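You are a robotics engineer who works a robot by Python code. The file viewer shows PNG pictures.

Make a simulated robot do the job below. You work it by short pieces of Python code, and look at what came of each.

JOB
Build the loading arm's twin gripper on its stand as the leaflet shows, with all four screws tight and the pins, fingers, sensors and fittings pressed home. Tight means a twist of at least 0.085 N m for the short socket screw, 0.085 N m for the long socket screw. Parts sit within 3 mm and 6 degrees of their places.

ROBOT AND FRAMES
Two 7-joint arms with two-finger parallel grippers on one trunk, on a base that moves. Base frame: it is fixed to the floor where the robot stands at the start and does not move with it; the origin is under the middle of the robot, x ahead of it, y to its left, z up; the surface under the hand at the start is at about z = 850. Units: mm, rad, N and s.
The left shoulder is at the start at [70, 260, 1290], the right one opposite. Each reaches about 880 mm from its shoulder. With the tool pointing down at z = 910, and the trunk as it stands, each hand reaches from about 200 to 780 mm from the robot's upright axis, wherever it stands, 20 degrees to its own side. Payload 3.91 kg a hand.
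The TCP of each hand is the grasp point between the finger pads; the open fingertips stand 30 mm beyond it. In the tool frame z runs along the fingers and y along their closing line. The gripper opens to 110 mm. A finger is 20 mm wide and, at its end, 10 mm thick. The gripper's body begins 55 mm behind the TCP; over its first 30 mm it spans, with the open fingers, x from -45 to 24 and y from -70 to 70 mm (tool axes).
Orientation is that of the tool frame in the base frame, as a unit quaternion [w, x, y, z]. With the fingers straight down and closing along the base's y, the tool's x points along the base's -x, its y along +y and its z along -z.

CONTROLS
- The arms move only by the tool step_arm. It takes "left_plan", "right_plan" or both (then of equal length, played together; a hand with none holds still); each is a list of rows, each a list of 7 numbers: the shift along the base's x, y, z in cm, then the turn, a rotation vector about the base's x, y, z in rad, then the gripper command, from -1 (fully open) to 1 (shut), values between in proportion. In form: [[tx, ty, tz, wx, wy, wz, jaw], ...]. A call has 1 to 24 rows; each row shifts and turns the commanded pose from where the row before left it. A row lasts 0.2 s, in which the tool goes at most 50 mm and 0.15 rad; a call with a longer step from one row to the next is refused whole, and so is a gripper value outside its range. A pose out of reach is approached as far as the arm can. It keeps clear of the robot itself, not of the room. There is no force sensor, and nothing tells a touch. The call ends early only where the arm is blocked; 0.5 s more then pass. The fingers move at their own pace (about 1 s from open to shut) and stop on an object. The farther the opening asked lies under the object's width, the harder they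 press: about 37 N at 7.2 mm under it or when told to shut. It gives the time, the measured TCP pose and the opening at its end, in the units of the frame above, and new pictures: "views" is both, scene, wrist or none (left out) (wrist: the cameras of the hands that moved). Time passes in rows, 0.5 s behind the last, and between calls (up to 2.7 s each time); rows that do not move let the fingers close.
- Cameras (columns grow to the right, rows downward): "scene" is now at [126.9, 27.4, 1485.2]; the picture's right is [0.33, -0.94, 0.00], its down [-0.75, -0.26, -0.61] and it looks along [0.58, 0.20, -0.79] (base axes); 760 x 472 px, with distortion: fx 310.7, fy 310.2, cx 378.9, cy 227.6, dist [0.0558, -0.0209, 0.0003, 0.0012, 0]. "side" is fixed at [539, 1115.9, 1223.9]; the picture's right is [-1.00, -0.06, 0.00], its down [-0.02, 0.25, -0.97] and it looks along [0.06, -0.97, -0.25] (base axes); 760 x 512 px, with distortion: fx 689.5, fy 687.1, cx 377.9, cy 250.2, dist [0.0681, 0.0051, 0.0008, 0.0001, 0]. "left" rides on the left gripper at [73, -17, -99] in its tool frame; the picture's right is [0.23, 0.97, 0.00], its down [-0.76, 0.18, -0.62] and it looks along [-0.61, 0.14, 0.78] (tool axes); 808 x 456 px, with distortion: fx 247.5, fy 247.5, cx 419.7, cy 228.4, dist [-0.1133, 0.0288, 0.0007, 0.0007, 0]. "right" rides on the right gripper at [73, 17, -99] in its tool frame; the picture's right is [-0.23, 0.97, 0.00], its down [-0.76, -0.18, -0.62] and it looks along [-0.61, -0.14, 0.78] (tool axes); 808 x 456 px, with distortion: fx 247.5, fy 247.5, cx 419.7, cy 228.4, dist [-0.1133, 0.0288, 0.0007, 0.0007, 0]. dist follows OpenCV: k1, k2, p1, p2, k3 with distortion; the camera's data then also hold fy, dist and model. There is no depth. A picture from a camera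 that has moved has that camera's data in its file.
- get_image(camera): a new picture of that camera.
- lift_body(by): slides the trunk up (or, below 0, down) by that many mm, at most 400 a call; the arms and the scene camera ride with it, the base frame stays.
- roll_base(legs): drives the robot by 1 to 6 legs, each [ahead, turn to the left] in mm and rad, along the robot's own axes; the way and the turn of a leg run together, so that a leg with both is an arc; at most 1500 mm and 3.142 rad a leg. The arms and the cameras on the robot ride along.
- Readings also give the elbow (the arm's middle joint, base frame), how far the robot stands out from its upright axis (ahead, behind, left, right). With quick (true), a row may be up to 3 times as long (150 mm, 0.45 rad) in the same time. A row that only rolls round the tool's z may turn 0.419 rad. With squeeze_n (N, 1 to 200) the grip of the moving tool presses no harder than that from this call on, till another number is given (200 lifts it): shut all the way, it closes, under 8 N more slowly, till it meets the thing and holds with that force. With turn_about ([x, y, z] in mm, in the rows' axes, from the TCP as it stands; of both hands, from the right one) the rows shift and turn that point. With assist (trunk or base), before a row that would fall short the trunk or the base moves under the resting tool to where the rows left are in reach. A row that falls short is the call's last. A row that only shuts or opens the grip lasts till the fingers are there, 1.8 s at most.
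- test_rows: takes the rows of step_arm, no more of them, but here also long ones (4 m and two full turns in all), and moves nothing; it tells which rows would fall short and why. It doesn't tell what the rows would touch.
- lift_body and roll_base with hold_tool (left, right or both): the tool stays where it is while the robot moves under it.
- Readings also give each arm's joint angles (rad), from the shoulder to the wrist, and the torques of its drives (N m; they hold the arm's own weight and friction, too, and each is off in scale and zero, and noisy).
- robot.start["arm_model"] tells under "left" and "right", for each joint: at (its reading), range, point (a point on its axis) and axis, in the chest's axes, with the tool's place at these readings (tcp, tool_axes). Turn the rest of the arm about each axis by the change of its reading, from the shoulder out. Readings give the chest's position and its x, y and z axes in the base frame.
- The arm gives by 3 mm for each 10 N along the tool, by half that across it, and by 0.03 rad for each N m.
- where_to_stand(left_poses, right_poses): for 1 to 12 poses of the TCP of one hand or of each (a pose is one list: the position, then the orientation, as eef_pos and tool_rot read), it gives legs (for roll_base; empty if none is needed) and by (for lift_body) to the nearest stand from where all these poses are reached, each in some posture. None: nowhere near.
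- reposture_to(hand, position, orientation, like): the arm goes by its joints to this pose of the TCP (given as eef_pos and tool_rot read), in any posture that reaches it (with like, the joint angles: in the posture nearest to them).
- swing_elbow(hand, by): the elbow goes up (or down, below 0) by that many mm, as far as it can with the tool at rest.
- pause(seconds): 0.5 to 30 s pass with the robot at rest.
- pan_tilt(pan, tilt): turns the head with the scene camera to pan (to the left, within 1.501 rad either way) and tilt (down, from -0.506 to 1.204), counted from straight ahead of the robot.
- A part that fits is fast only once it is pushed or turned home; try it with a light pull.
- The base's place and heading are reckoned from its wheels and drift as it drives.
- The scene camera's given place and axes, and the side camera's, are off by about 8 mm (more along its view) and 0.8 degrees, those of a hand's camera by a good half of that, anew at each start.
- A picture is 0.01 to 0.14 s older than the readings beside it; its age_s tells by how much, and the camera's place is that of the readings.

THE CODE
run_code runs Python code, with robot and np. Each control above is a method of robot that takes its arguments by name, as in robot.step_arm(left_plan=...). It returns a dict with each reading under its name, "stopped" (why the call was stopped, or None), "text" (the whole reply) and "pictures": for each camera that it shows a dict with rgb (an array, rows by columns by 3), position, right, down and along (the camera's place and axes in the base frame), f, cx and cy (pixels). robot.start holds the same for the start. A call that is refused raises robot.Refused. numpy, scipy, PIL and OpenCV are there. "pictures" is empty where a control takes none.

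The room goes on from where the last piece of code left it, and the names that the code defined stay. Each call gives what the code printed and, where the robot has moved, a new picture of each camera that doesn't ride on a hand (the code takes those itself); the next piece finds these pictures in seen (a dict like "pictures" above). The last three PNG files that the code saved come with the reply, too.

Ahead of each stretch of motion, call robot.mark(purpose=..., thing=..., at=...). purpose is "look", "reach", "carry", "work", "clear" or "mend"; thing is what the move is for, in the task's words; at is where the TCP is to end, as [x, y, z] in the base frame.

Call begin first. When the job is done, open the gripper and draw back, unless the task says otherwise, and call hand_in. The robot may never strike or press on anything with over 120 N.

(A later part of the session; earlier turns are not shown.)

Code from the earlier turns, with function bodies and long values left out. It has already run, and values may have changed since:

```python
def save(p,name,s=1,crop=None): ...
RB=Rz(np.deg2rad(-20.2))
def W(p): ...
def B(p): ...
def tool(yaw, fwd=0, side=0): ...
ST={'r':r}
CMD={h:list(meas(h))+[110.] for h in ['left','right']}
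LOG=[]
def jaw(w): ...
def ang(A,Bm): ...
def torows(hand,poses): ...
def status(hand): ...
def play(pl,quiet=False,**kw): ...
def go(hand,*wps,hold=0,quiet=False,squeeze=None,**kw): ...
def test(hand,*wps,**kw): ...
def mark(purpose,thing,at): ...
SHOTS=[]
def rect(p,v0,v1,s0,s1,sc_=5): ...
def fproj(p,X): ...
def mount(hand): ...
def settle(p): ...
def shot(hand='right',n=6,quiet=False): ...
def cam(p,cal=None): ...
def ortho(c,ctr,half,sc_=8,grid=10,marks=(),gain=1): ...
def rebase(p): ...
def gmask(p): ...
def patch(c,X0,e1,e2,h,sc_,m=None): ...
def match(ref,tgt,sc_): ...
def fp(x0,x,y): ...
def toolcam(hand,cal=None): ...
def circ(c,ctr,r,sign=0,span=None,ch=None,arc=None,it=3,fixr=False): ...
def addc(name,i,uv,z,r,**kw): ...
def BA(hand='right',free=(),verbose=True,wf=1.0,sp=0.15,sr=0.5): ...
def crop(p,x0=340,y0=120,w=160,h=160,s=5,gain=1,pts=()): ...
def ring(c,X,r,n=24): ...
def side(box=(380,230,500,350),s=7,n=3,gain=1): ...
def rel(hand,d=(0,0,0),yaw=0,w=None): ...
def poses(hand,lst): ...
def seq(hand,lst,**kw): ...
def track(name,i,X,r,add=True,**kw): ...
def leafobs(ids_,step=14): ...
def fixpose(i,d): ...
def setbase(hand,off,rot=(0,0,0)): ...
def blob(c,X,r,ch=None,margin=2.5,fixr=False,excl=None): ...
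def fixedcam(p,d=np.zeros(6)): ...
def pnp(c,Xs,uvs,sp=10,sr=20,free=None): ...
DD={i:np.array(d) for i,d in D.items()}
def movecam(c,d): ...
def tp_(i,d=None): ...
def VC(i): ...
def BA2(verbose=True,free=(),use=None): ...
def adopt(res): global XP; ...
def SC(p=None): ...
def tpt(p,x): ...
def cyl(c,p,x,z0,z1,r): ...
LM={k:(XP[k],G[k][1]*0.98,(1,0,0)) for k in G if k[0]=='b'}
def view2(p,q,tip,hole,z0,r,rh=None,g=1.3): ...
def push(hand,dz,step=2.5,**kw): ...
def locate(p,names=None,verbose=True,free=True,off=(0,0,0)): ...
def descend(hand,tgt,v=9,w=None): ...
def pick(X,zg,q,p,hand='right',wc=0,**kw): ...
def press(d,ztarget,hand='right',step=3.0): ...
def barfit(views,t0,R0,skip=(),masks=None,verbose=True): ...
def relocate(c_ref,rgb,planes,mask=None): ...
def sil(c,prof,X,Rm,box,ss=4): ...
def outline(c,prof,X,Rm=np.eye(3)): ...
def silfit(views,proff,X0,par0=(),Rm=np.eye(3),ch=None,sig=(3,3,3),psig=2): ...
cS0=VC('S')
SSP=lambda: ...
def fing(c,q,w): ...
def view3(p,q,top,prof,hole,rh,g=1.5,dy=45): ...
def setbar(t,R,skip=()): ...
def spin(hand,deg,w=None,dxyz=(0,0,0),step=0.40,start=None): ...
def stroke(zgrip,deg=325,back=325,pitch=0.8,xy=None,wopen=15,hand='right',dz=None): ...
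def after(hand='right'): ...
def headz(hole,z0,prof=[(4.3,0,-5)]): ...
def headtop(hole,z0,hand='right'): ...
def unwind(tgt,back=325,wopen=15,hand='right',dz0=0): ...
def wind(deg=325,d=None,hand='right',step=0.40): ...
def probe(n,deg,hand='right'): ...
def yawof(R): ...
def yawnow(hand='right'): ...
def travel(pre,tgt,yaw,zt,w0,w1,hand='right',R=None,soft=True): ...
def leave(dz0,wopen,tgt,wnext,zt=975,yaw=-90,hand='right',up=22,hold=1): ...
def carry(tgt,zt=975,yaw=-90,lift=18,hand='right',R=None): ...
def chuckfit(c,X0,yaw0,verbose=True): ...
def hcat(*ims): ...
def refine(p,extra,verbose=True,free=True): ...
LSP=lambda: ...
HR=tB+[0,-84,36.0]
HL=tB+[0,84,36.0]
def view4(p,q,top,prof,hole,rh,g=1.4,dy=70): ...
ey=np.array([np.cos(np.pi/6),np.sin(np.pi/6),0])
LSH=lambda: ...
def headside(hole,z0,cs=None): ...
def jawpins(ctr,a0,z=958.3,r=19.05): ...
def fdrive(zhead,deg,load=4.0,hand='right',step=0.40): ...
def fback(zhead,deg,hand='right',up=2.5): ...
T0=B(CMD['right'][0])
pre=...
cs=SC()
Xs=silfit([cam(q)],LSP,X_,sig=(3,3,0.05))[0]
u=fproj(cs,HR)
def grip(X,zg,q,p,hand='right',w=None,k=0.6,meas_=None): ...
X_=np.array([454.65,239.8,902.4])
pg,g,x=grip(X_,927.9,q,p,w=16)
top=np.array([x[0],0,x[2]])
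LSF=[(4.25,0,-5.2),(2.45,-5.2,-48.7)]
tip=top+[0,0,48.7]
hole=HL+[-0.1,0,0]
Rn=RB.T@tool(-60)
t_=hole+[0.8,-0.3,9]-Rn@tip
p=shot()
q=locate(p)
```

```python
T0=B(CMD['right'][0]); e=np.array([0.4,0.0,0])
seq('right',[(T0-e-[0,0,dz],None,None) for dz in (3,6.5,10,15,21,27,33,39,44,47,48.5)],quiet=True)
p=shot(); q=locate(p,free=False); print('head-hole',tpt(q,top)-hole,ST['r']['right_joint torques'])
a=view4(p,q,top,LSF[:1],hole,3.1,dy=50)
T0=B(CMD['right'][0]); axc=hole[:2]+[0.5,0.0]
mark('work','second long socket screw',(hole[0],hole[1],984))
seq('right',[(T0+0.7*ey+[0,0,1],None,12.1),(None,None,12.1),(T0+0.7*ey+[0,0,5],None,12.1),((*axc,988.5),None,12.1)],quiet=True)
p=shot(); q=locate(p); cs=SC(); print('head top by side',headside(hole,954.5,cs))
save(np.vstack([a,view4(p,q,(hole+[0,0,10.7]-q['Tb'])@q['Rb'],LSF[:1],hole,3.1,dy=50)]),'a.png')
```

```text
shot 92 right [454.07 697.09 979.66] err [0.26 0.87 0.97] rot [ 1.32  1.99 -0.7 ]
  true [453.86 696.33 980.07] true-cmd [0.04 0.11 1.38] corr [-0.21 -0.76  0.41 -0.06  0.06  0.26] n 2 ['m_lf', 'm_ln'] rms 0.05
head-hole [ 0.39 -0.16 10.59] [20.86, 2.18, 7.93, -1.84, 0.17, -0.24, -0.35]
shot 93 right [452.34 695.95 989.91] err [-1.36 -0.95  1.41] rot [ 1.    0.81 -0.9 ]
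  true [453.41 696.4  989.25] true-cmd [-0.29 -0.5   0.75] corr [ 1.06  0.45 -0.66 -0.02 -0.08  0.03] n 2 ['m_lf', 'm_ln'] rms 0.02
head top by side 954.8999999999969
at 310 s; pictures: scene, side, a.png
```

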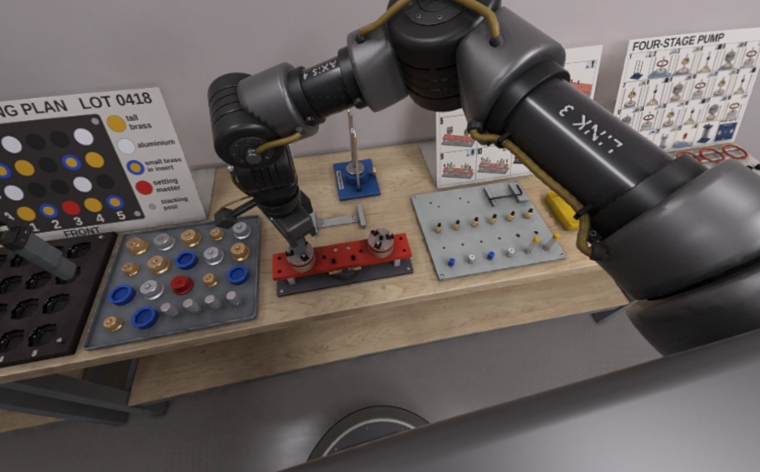

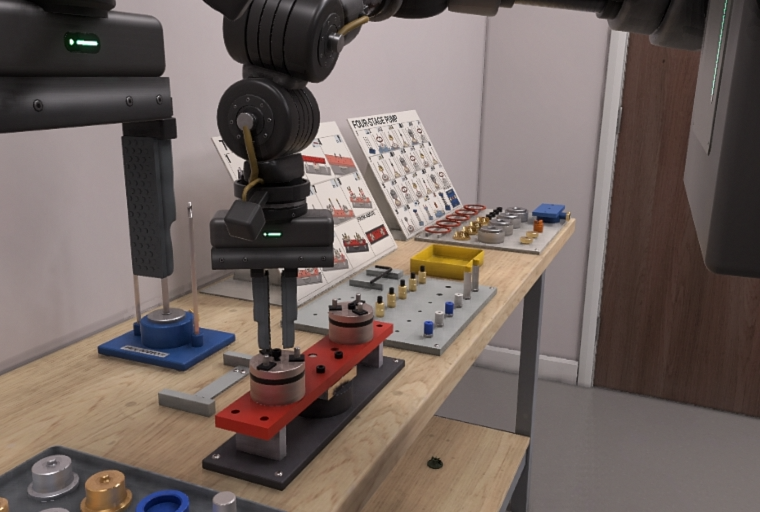

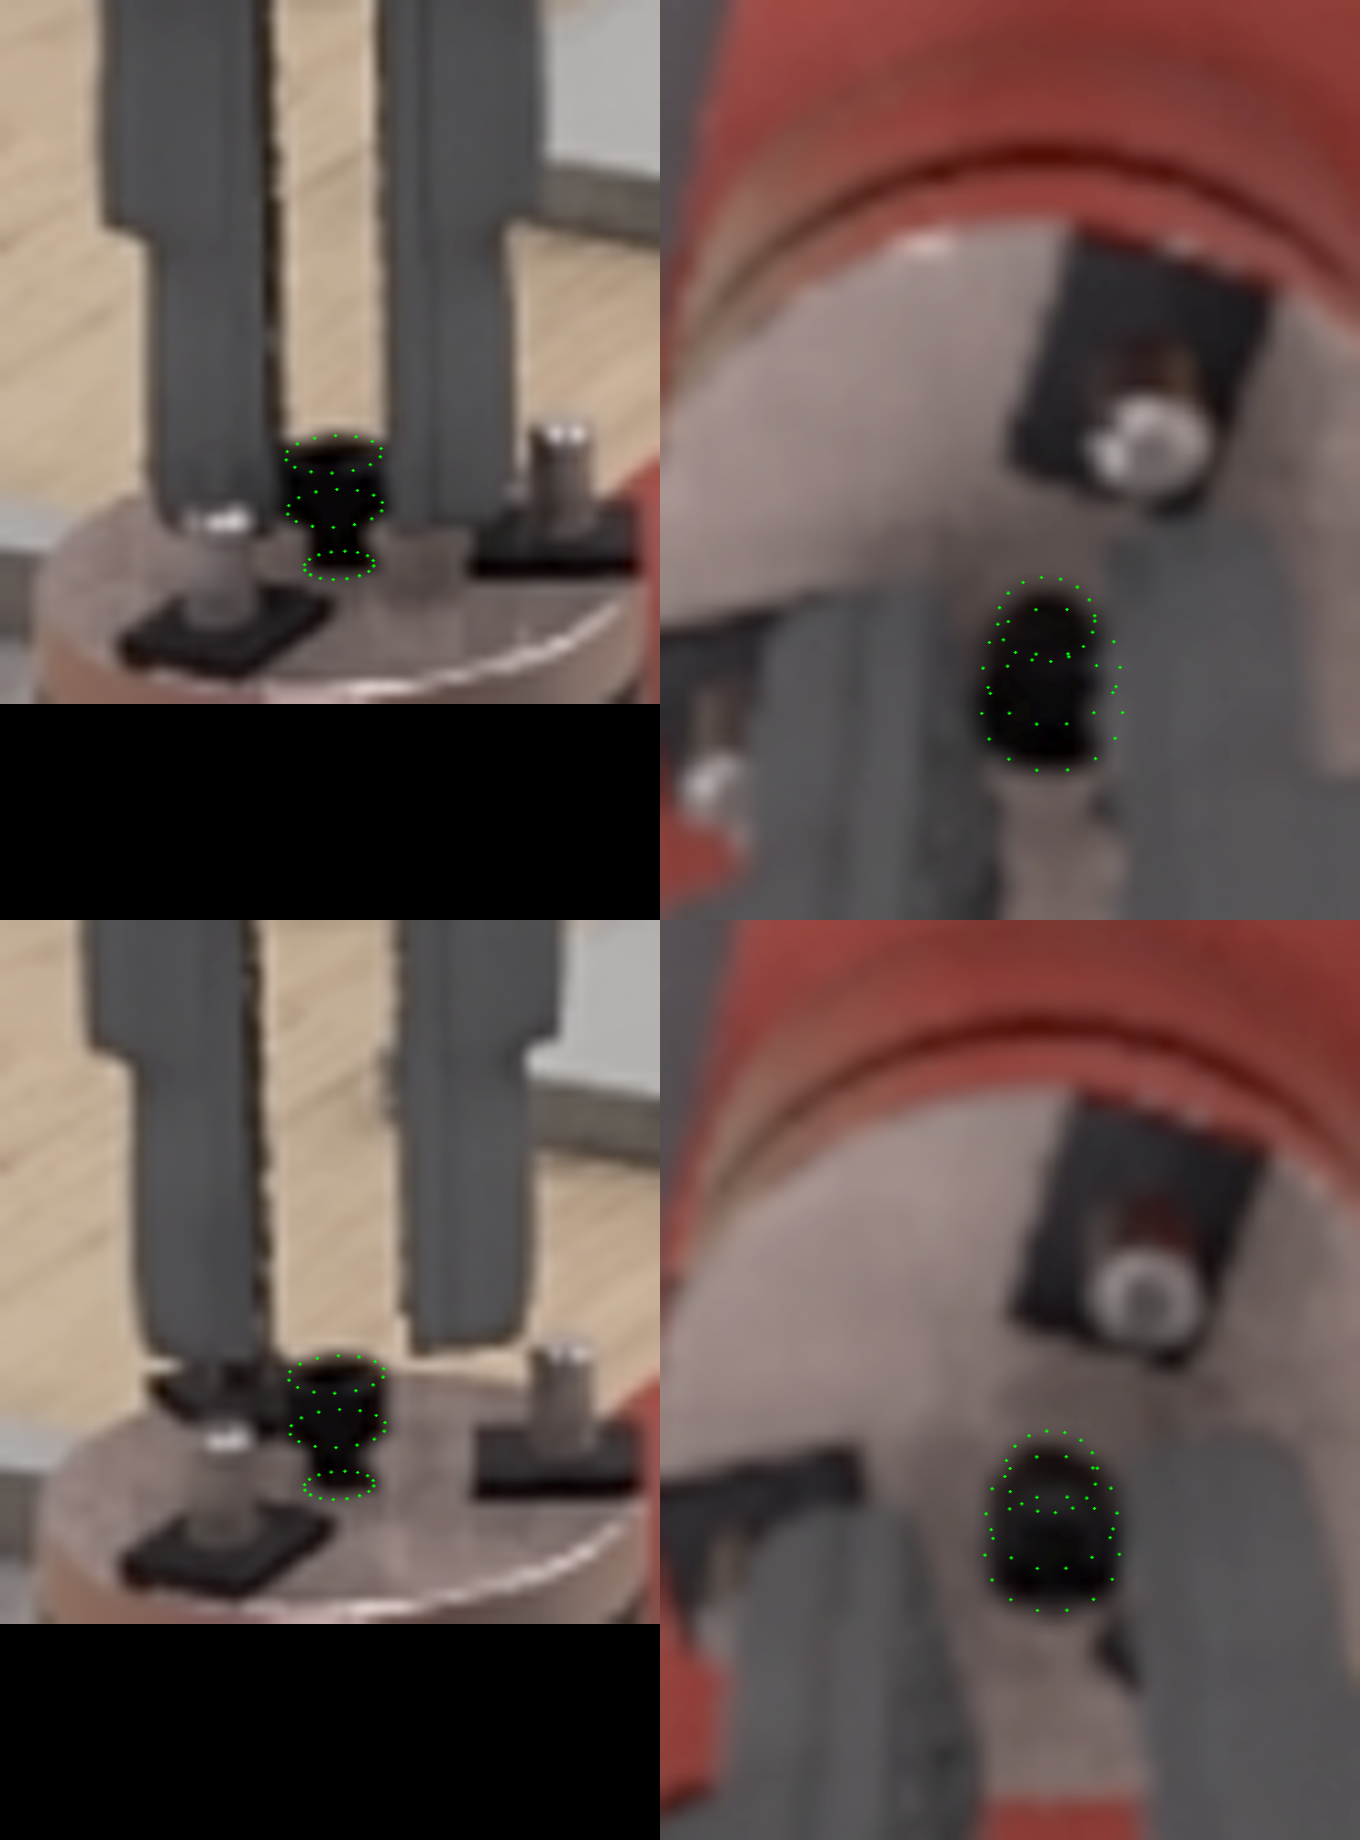

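```python
axc=hole[:2]+[0.3,0.1]; zh=954.7
seq('right',[(None,None,0)],quiet=True)
fdrive(zh,268); p,q=after(); zh=q['Tb'][2]-30
for k in range(5):
    if np.linalg.norm(q['Tb'][:2]-hole[:2])>1.6: print('wandered'); break
    fback(zh,285); fdrive(zh,285); p,q=after(); zh=q['Tb'][2]-30
cs=SC(); u=fproj(cs,hole); save(crop(cs,int(u[0])-30,int(u[1])-35,60,50,14,1.3),'a.png')
```

```text
true [452.85 696.58 984.02] cmd [453.5 697.  980.7] rotlag [ 1.45  2.23 -0.71] tq [18.64, 0.92, 7.95, -0.19, 0.37, 0.37, -0.22] w 0.0 q7 2.628
true [452.78 696.3  983.32] cmd [453.5  697.   980.02] rotlag [-1.11 -6.64 -1.9 ] tq [18.28, 0.83, 7.35, -0.21, 0.16, -0.07, -0.15] w 0.0 q7 2.648
true [453.16 697.19 982.59] cmd [453.5  697.   979.32] rotlag [ 6.19  1.8  -0.46] tq [18.77, 2.89, 6.05, -0.83, -0.34, -0.11, -0.14] w 0.0 q7 2.641
true [452.29 697.08 981.73] cmd [453.5  697.   978.59] rotlag [-0.94 -0.73 -0.64] tq [18.7, 1.7, 6.99, 0.38, 0.09, 0.26, -0.39] w 0.0 q7 2.632
true [453.12 696.55 981.11] cmd [453.5  697.   977.73] rotlag [-1.52 -4.71 -2.17] tq [19.5, 1.25, 7.04, 0.46, 0.42, -0.14, -0.18] w 0.0 q7 2.644
true [453.2  697.16 980.41] cmd [453.5  697.   977.11] rotlag [ 0.88 -0.04 -4.09] tq [17.37, 1.4, 6.07, 0.39, -0.16, 0.36, -0.14] w 0.0 q7 2.639
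at 349 s; pictures: scene, side, a.png
```

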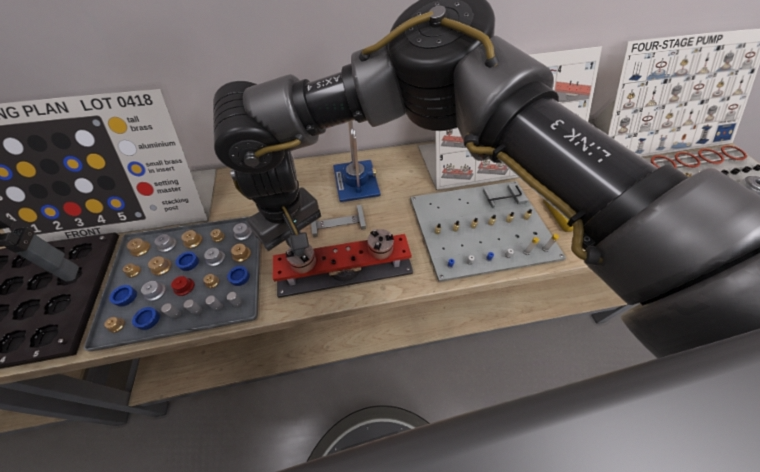

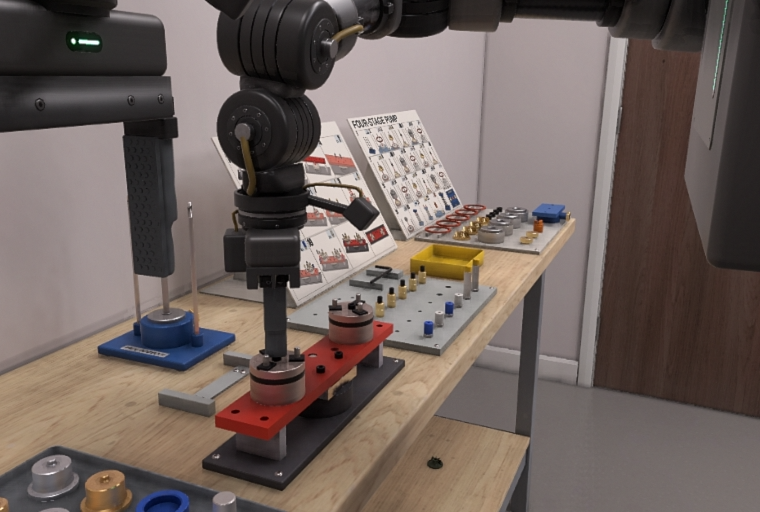

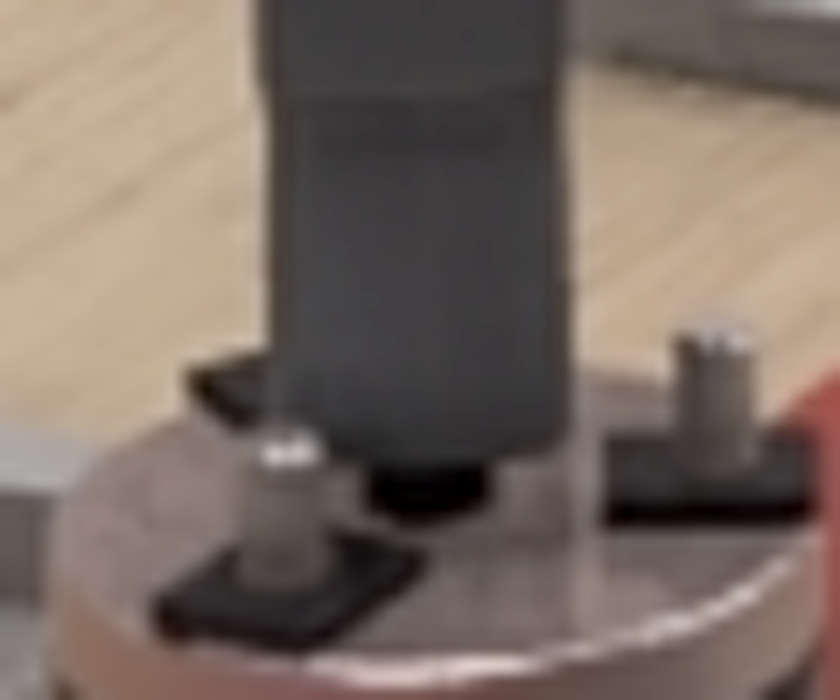

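```python
mark('work','long socket screw (left body)',(*axc,zh+26))
print(yawnow())
fback(zh,285); fdrive(zh,285); p,q=after(); print(yawnow())
save(hcat(crop(p,340,120,160,160,4)),'a.png')
```

```text
-328.0
true [452.02 696.07 980.04] cmd [453.5  697.   976.41] rotlag [ 1.79 -1.3  -4.57] tq [18.89, 2.3, 6.42, -0.4, 0.5, -0.39, -0.2] w 0.0 q7 2.658
-328.0
at 356 s; pictures: scene, side, a.png
```

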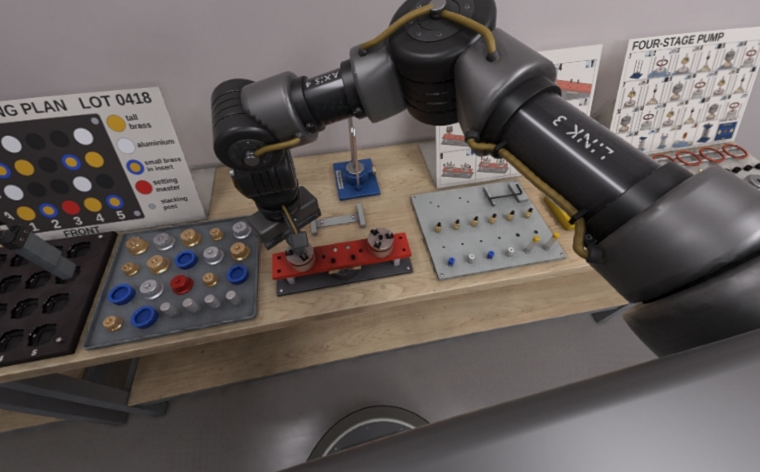

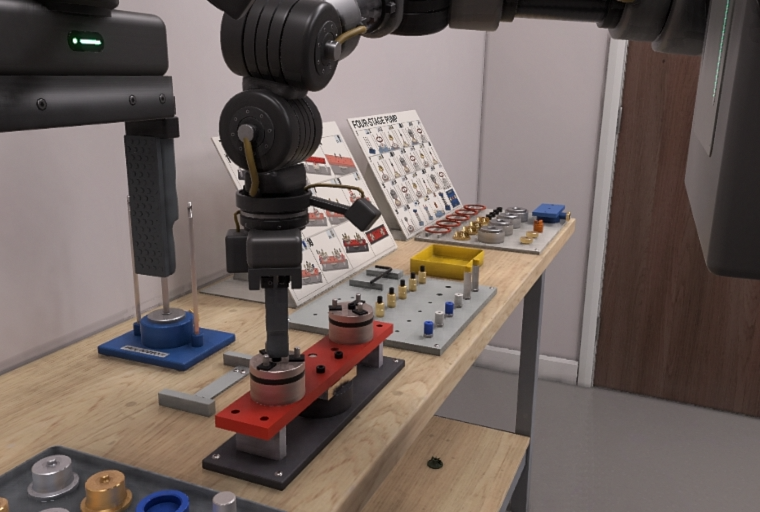

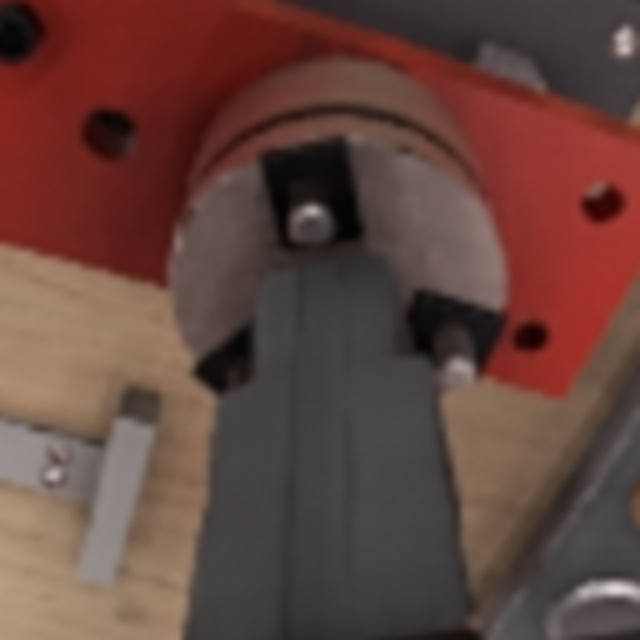

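```python
mark('reach','long socket screw (left body)',(*axc,989))
seq('right',[((*axc,983),None,0),((*axc,988),None,0),((*axc,989),tool(-321),11.3),(None,tool(-314),11.3),(None,tool(-307),11.3),(None,tool(-300),11.3),(None,tool(-293),11.3),(None,tool(-286),11.3)])
p=shot(quiet=True); q=locate(p); c=cam(q)
b=circ(c,(hole[0],hole[1],949.2),4.3,sign=0,fixr=True); print(b, p['w'])
pins=jawpins(HL,90,z=955.8,r=19.2)
save(hcat(crop(p,370,130,100,110,7,1.4,[ring(c,(hole[0],hole[1],949.2),4.3)]+[ring(c,x,3.1,12) for x in pins])),'a.png')
```

```text
right B=[452.91 697.81 990.4 ] err=[-0.59  0.81  1.4 ] rot=[-1.36 -1.47  1.73] w=11.0 q=[ 1.76 -0.21 -2.01  1.43 -1.12  0.24  1.98]
  true [452.42 696.66 989.65] true-cmd [-1.08 -0.34  0.65] corr [-1.09  0.31  0.08 -0.32  0.32 -0.76] n 4 ['m_ln', 'm_sl', 'm_pl', 'm_pr'] rms 0.11
(array([453.78, 697.4 , 949.2 ]), np.float64(4.300759734151447), np.float64(0.32826308254852365)) 11.0
at 358 s; pictures: scene, side, a.png
```

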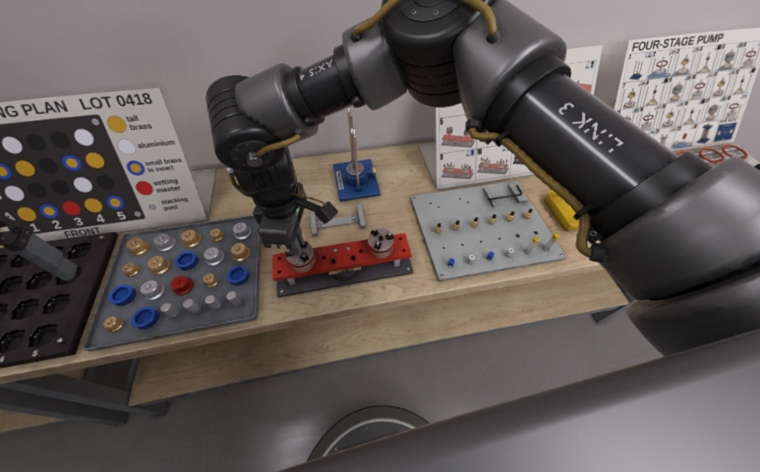

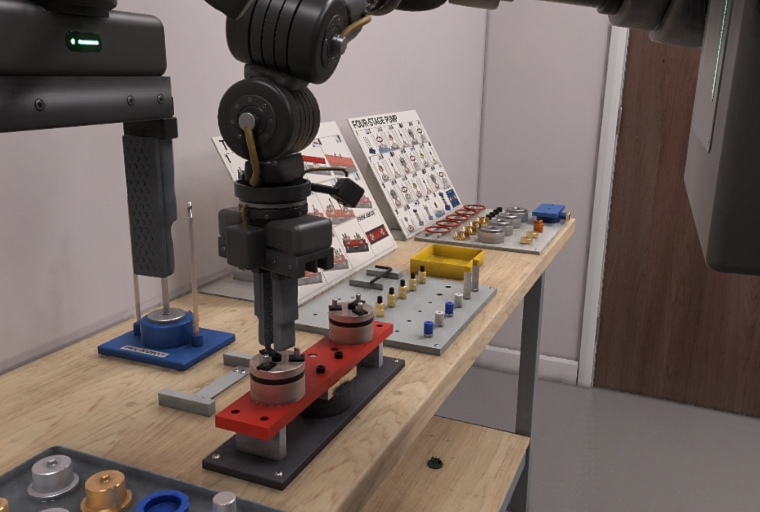

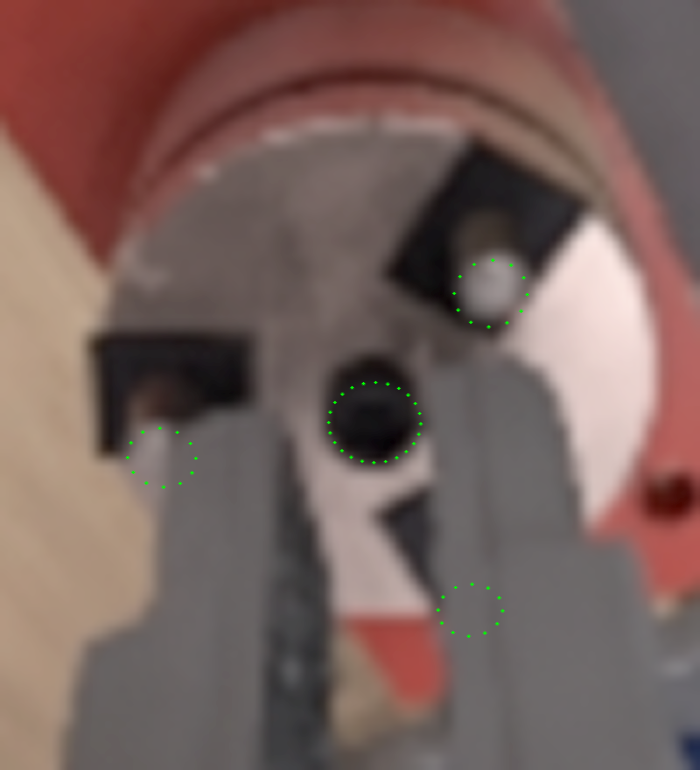

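```python
T0=B(CMD['right'][0]); d=hole[:2]-q['Tb'][:2]; print(d)
xy=T0[:2]+d
mark('work','long socket screw (left body)',(*xy,977))
seq('right',[((*xy,z),None,11.3) for z in (986,982,978.8,976.8)])
p=shot(quiet=True); q=locate(p,free=False); c=cam(q)
save(hcat(crop(p,370,130,100,110,7,1.4,[ring(c,(hole[0],hole[1],949.2),4.3)]+[ring(c,x,3.1,12) for x in pins])),'a.png')
```

```text
[0.78 0.24]
right B=[452.63 697.39 977.5 ] err=[-1.65  0.15  0.7 ] rot=[-1.36 -1.47 -0.96] w=10.9 q=[ 1.73 -0.21 -2.02  1.41 -1.11  0.23  1.97]
  true [452.96 696.45 977.42] true-cmd [-1.32 -0.79  0.62] corr [ 0.9   0.29 -0.1   0.1  -0.03 -0.26] n 3 ['m_sl', 'm_pl', 'm_pr'] rms 0.07
at 359 s; pictures: scene, side, a.png
```

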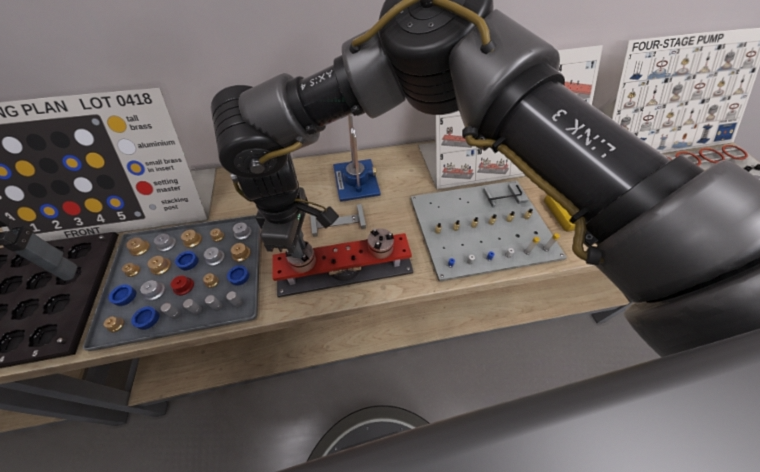

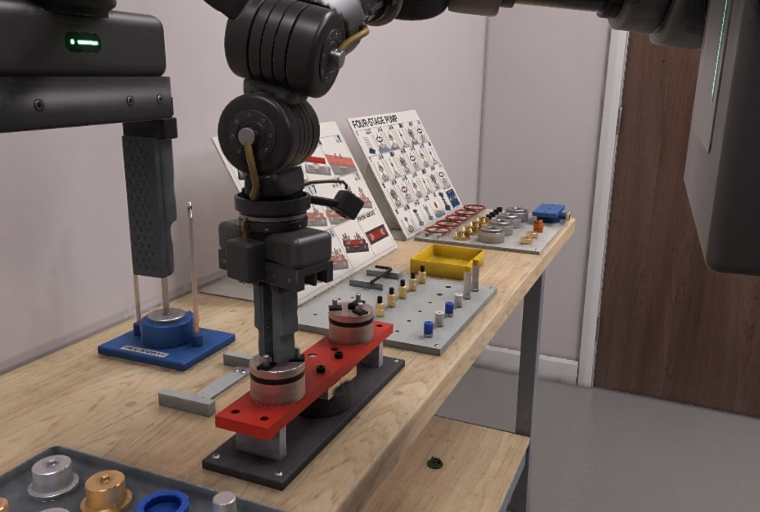

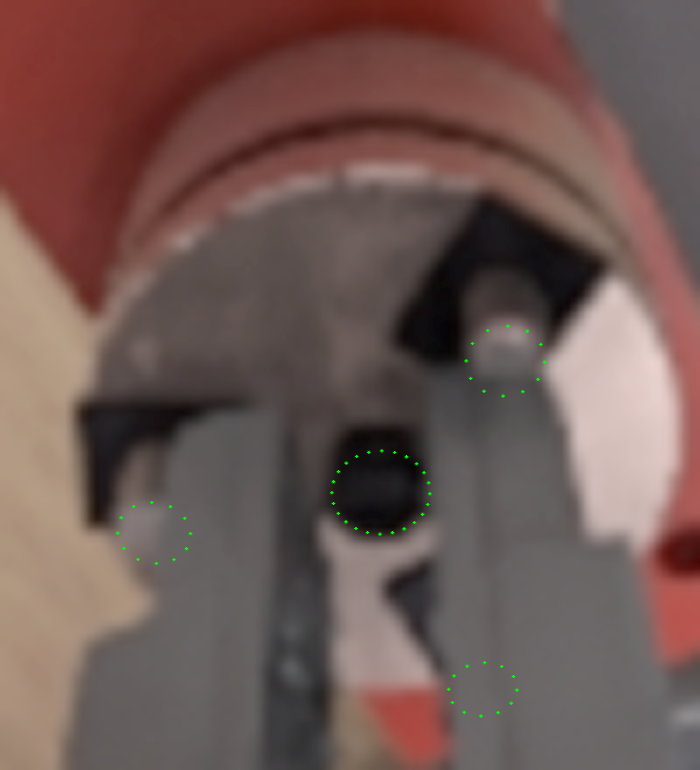

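```python
seq('right',[rel('right',(0.15,0.3,-0.5)),(None,None,0)])
print('tq',ST['r']['right_joint torques'])
probe(4,8)
p,q=after(); c=cam(q)
save(hcat(crop(p,370,130,100,110,7,1.4,[ring(c,(hole[0],hole[1],949.2),4.3)]+[ring(c,x,3.1,12) for x in pins])),'a.png')
```

```text
right B=[453.07 697.65 978.5 ] err=[-1.36  0.11  2.2 ] rot=[-2.83 -0.1   0.82] w=8.2 q=[ 1.73 -0.21 -2.02  1.41 -1.11  0.23  1.97]
tq [22.21, 3.54, 7.55, -2.07, 0.23, -0.19, -0.16]
    8 w 8.2 tq7 -0.05 lag 3.6 3.8
   16 w 8.2 tq7 -0.04 lag 0.2 2.9
   24 w 8.5 tq7 -0.19 lag 5.7 5.2
   32 w 8.6 tq7 -0.14 lag 3.7 4.5
true [453.72 697.42 977.04] cmd [454.43 697.54 976.3 ] rotlag [ 0.46 -0.65  4.47] tq [20.62, 2.83, 7.34, -1.01, -0.18, -0.28, -0.14] w 8.6 q7 2.477
at 362 s; pictures: scene, side, a.png
```

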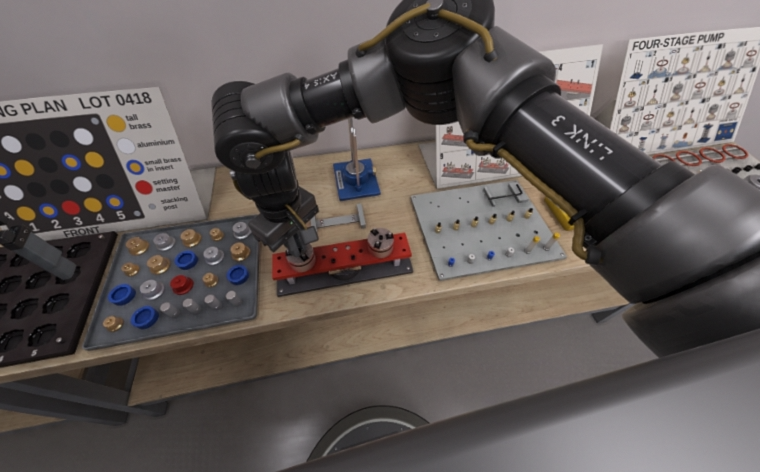

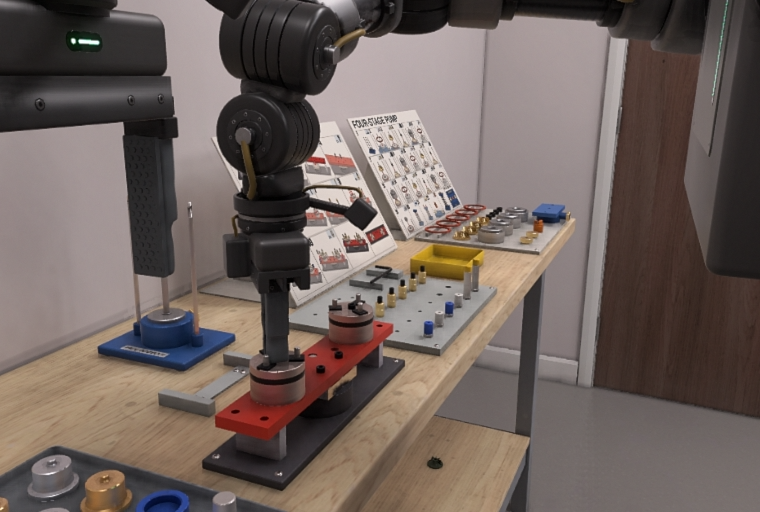

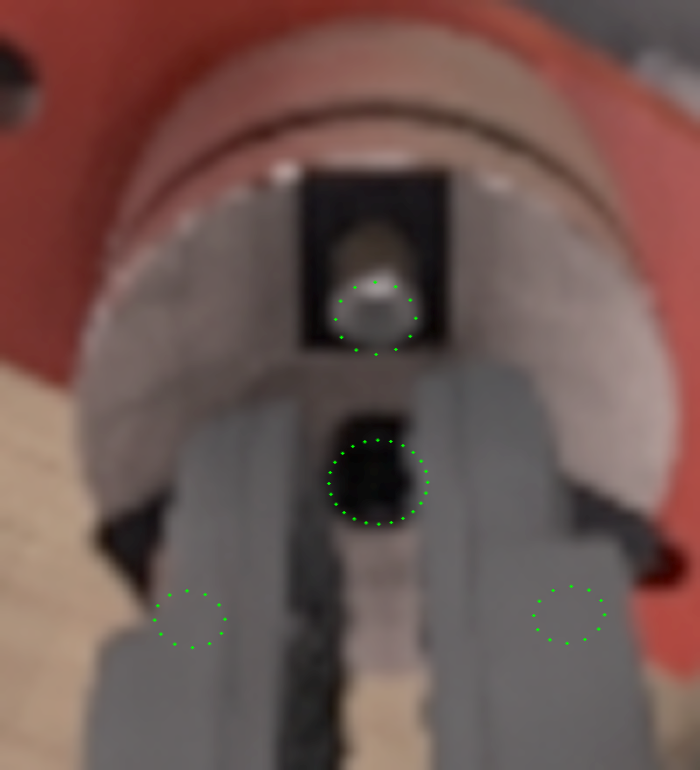

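```python
r=robot.get_image(camera='right'); print([k for k in r.keys()])
tq=[]
if 'right_joint torques' in r:
    for k in range(12): tq.append(robot.get_image(camera='right')['right_joint torques'])
    tq=np.array(tq); print(tq.mean(0),tq.std(0))
for i,l in enumerate(LOG[-60:]):
    print(i,l.get('time'),l['right_width'],l['right_joint torques'][6],l['right_joint angles'][6])
```

```text
['stopped', 'text', 'taken', 'pictures']
0 None 53.7 -0.15 0.984
1 None 53.7 -0.15 -0.183
2 None 53.7 -0.26 -1.405
3 None 53.7 -0.23 -1.445
4 None 67.6 -0.17 -2.309
5 None 53.7 -0.19 -2.325
6 None 53.7 -0.32 -1.532
7 None 53.7 -0.19 -1.545
8 None 17.9 -0.15 -1.529
9 None 8.6 -0.15 -1.538
10 None 8.6 -0.31 -1.988
11 None 8.6 -0.21 -2.021
12 None 12.0 -0.34 -2.014
13 None 0.0 -0.26 -2.012
14 None 0.0 -0.27 2.66
15 None 0.0 -0.21 -2.218
16 None 0.0 -0.2 2.665
17 None 0.0 -0.15 -2.231
18 None 0.0 -0.16 2.656
19 None 0.0 -0.12 -2.225
20 None 0.0 -0.14 2.662
21 None 0.0 -0.26 -2.231
22 None 0.0 -0.06 2.658
23 None 0.0 -0.19 -2.222
24 None 0.0 -0.19 2.655
25 None 0.0 -0.23 -2.236
26 None 0.0 -0.23 2.663
27 None 11.0 -0.23 -2.225
28 None 7.7 -0.12 -2.231
29 None 7.7 -0.05 -2.096
30 None 8.2 -0.06 -1.962
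31 None 8.3 -0.17 -1.827
32 None 8.4 -0.22 -1.689
33 None 17.8 -0.12 -2.702
34 None 15.3 -0.33 -2.714
35 None 9.0 -0.23 -2.717
36 None 9.0 -0.15 -1.976
37 None 9.0 -0.35 -1.993
38 None 11.8 -0.18 -1.986
39 None 0.0 -0.33 -1.986
40 None 0.0 -0.22 2.628
41 None 0.0 -0.28 -2.203
42 None 0.0 -0.15 2.648
43 None 0.0 -0.15 -2.194
44 None 0.0 -0.14 2.641
45 None 0.0 -0.11 -2.189
46 None 0.0 -0.39 2.632
47 None 0.0 -0.23 -2.211
48 None 0.0 -0.18 2.644
49 None 0.0 -0.15 -2.196
50 None 0.0 -0.14 2.639
51 None 0.0 -0.22 -2.19
52 None 0.0 -0.2 2.658
53 None 11.0 -0.34 1.979
54 None 10.9 -0.22 1.972
55 None 8.2 -0.16 1.97
56 None 8.2 -0.05 2.089
57 None 8.2 -0.04 2.213
58 None 8.5 -0.19 2.353
59 None 8.6 -0.14 2.477
at 362 s; pictures: none, as the robot has not moved
```

```python
T0=B(CMD['right'][0]); e132=np.array([np.cos(np.deg2rad(132)),np.sin(np.deg2rad(132)),0])
mark('clear','long socket screw (left body)',T0+[0,0,26])
T1=T0+0.4*e132+[-0.2,-0.2,0.6]
pre=poses('right',[(T1,None,11.6),(None,None,11.6),(T1+[0,0,6],None,11.6),(T1+[0,0,15],None,11.6),(T1+[0,0,27],None,11.6)])
S1=np.array([407.0,193.6,916.]); S2=np.array([406.9,147.6,916.])
mark('reach','sensor',S1+[0,0,44])
travel(pre,S1+[0,0,44],-66,1012,11.6,22)
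p=shot(quiet=True); q=locate(p); c=cam(q)
prof=[(5.8,0,-50)]
save(hcat(crop(p,330,110,200,170,4,1.2,outline(c,prof,S1)+outline(c,prof,S2))),'a.png'); save(p,'b.png')
```

```text
right B=[405.63 192.93 961.7 ] err=[-1.37 -0.67  1.7 ] rot=[ 2.91 -3.4  -4.11] w=21.6 q=[ 1.83  1.11 -2.2   2.01 -1.16 -0.06 -2.66]
  true [405.75 192.79 960.85] true-cmd [-1.25 -0.81  0.85] corr [ 0.48 -0.62 -0.62  0.37  0.29  1.87] n 6 ['white2', 'blue2', 't_pin1', 't_d3', 't_d4', 't_ls1'] rms 0.29
at 371 s; pictures: scene, side, a.png, b.png
```

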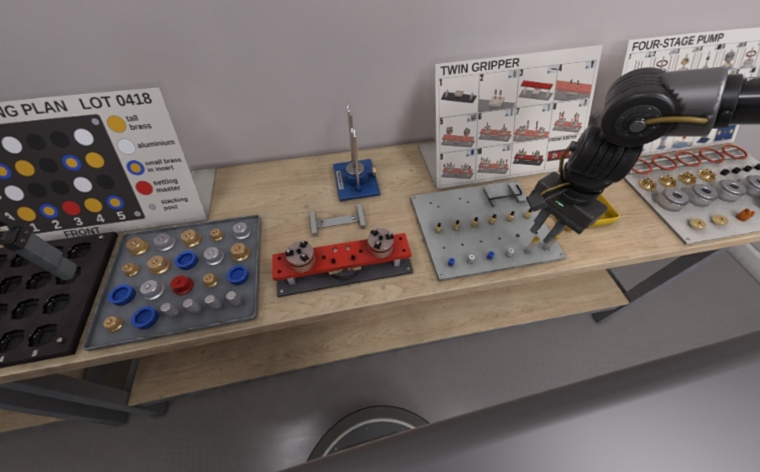

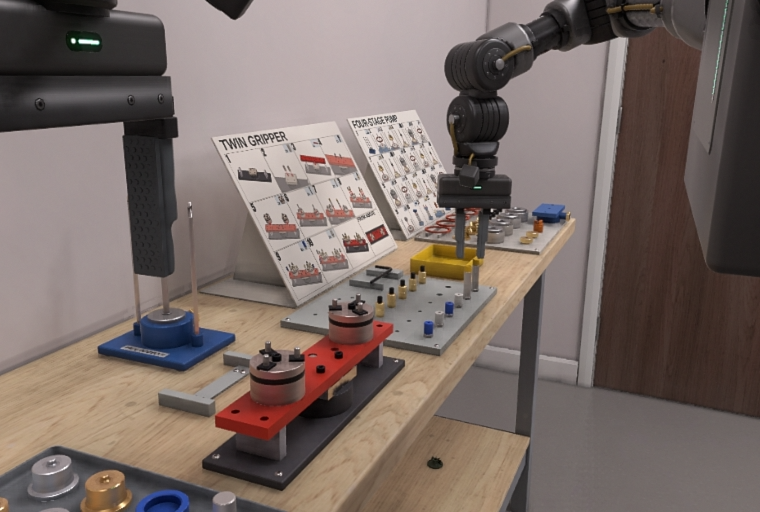

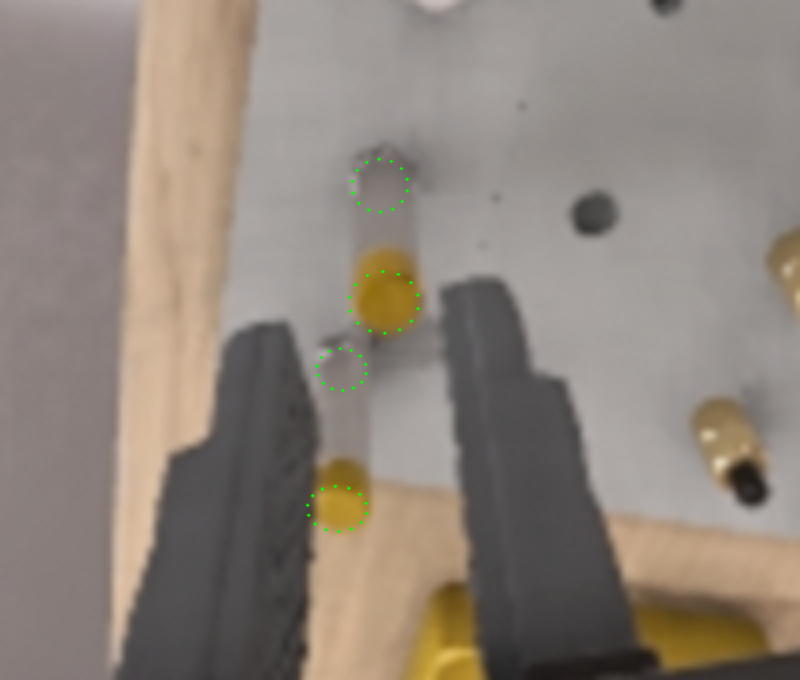

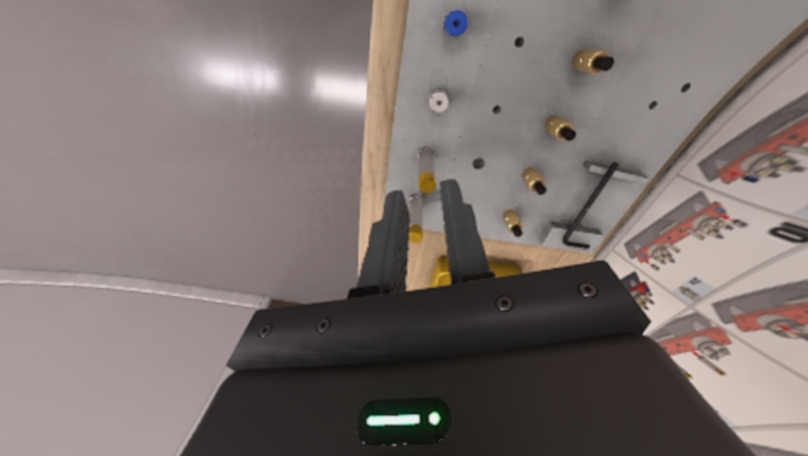

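```python
ids=[s['id'] for s in SHOTS if s['hand']=='right' and s['Tb'][1]<400 and s['id'] in DD]
print([(i,SHOTS[i]['Tb'].round(0).tolist(),round(yawof(SHOTS[i]['R']))) for i in ids])
ims=[]
for i in ids[-14:]:
    c_=VC(i); u=fproj(c_,S1-[0,0,20])
    if 40<u[0]<768 and 40<u[1]<416: ims.append(crop(c_,int(u[0])-30,int(u[1])-35,60,70,4,1.2,outline(c_,[(5.8,0,-8)],S1)))
print(len(ims))
save(np.vstack([hcat(*(ims+[np.zeros_like(ims[0])]*12)[k:k+6]) for k in (0,6)]),'a.png')
cs=SC(); u=fproj(cs,S1); save(hcat(crop(cs,int(u[0])-25,int(u[1])-20,55,65,12,1.2,outline(cs,[(5.8,0,-8)],S1)+outline(cs,[(5.8,0,-8)],S2)),crop(cS0,int(u[0])-25,int(u[1])-20,55,65,12,1.2)),'b.png')
```

```text
[(1, [649.0, 215.0, 992.0], -90), (2, [649.0, -47.0, 993.0], -90), (3, [463.0, 187.0, 991.0], -90), (4, [459.0, 190.0, 928.0], -90), (5, [454.0, 193.0, 899.0], -90), (6, [454.0, 193.0, 896.0], -90), (7, [452.0, 194.0, 919.0], -90), (18, [454.0, 147.0, 922.0], -90), (19, [454.0, 147.0, 898.0], -90), (27, [452.0, 378.0, 925.0], -90), (28, [456.0, 378.0, 901.0], -90), (29, [456.0, 378.0, 899.0], -90), (46, [455.0, 334.0, 923.0], -90), (47, [455.0, 332.0, 901.0], -90), (63, [579.0, 365.0, 953.0], 90), (64, [577.0, 369.0, 907.0], 90), (65, [577.0, 369.0, 946.0], 90), (68, [578.0, 287.0, 951.0], -90), (69, [578.0, 289.0, 908.0], -90), (72, [456.0, 287.0, 948.0], -120), (73, [454.0, 287.0, 926.0], -120), (88, [454.0, 238.0, 946.0], -60), (89, [455.0, 240.0, 929.0], -60), (90, [454.0, 239.0, 927.0], -60), (104, [405.0, 193.0, 961.0], -66)]
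11
at 371 s; pictures: a.png, b.png
```

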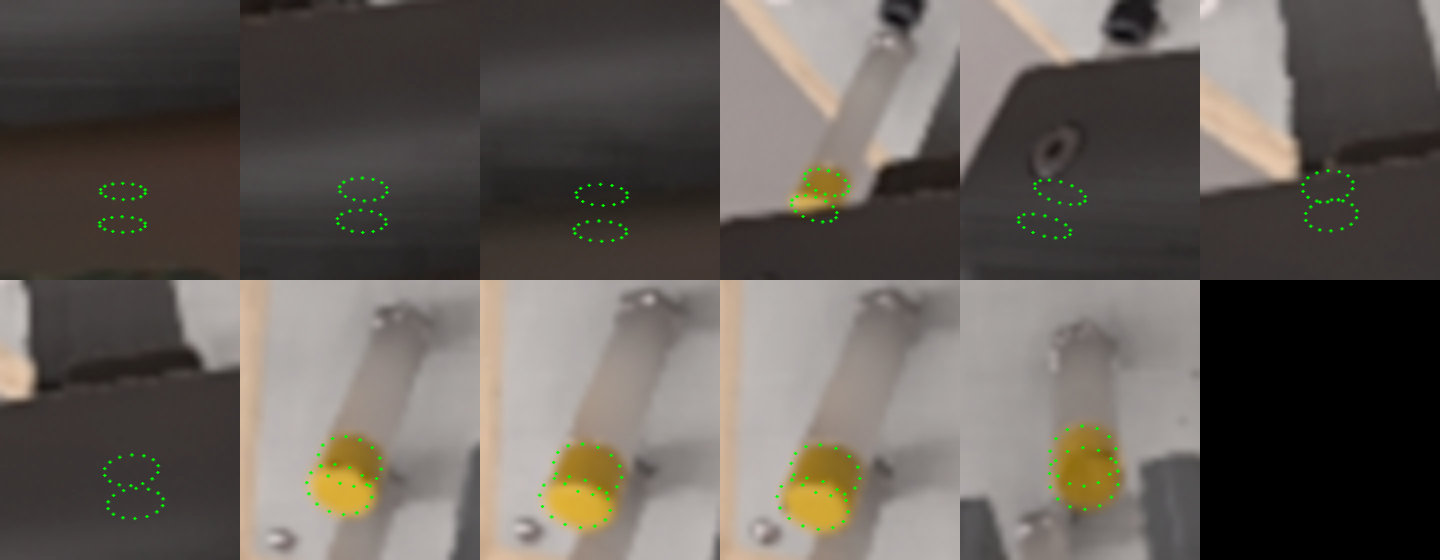

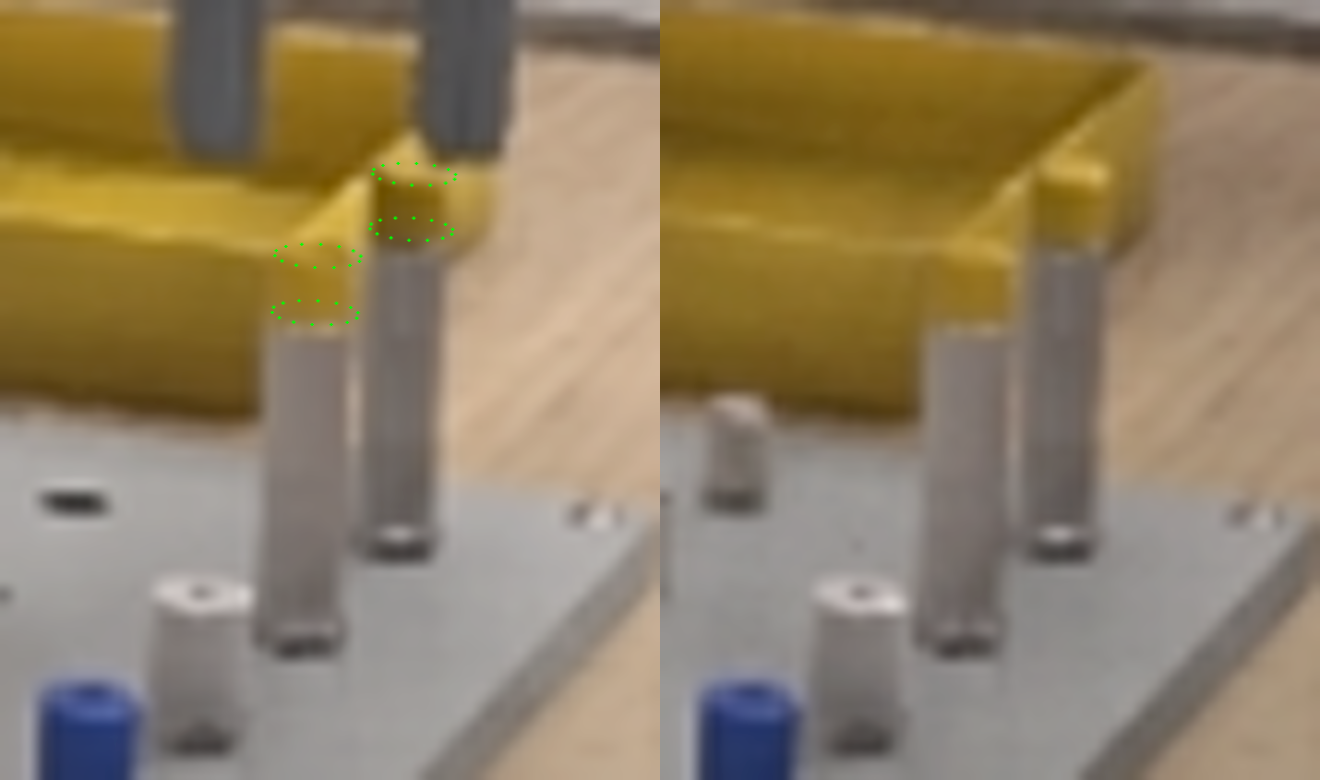

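```python
YEL=(0.5,0.5,-1)
capf=lambda r,h:[(r,0,-h)]
vs=[dict(VC(i),mask=gmask(SHOTS[i])) for i in (88,89,90,104)]
X1,par,e=silfit(vs,capf,S1,(5.6,8.5),ch=YEL); print(X1,par,e)
X1b,parb,e=silfit(vs[-1:],lambda:[(par[0],0,-par[1])],X1,(),ch=YEL,sig=(3,3,0.05)); print(X1b,e)
ims=[]
for c_ in vs:
    u=fproj(c_,X1-[0,0,20]); ims.append(crop(c_,int(u[0])-30,int(u[1])-35,60,70,6,1.2,outline(c_,[(par[0],0,-par[1]),(6.5,861-X1[2],864-X1[2])],X1)))
save(hcat(*ims),'a.png')
```

```text
[407.59 193.93 916.96] [5.49 8.71] 16.23876727682082
[407.46 194.05 916.95] 7.925786155088632
at 371 s; pictures: a.png
```

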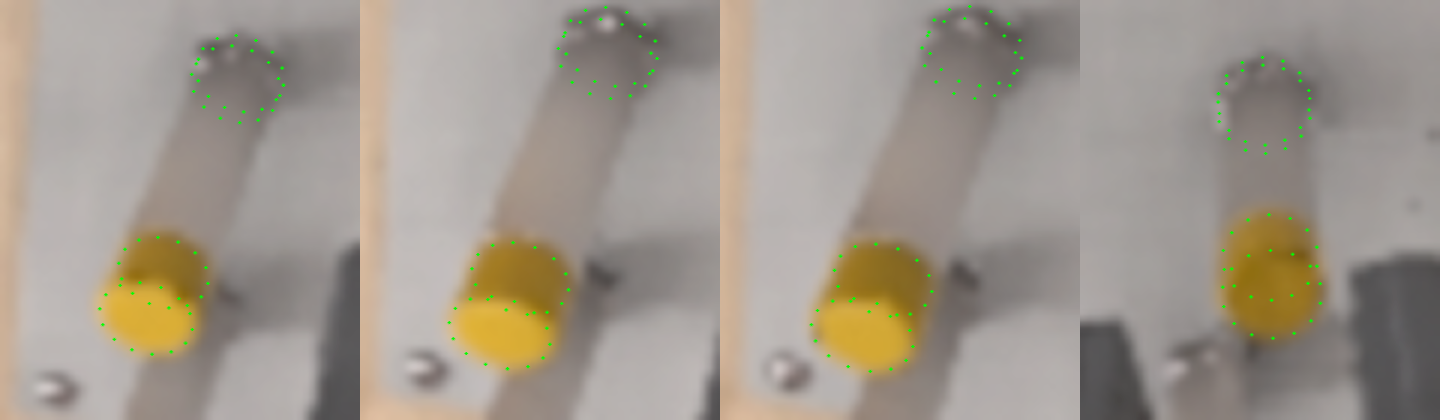

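```python
def mcap(c,X):
    Xn,_,e=silfit([c],lambda:[(5.5,0,-8.8)],X,(),ch=YEL,sig=(3,3,0.05)); print('  cap',Xn,'rms %.1f'%e); return Xn
S1=np.array([407.45,193.95,916.7])
mark('reach','sensor',(*S1[:2],926.7))
p,g,xs1=grip(S1,926.7,q,p,w=20,meas_=mcap)
c=cam(g)
PS=[(5.5,0,-8.8),(6,-8.8,-52.5),(6.6,-52.5,-56)]
save(crop(p,380,140,90,110,7,1.3,outline(c,PS,tpt(g,xs1))),'a.png')
```

```text
cap [407.3  194.36 916.67] rms 7.8
  before shutting, off by [-0.01  0.1  -0.22]
  true [406.45 194.85 926.13] true-cmd [-1.75  0.41 -0.06] corr [ 0.04  0.16 -0.32  0.88  0.19  2.93] n 6 ['white2', 'blue2', 't_pin1', 't_d3', 't_d4', 't_ls1'] rms 0.38
  part in tool [-0.82  0.54  9.46] w 10.7
at 373 s; pictures: scene, side, a.png
```

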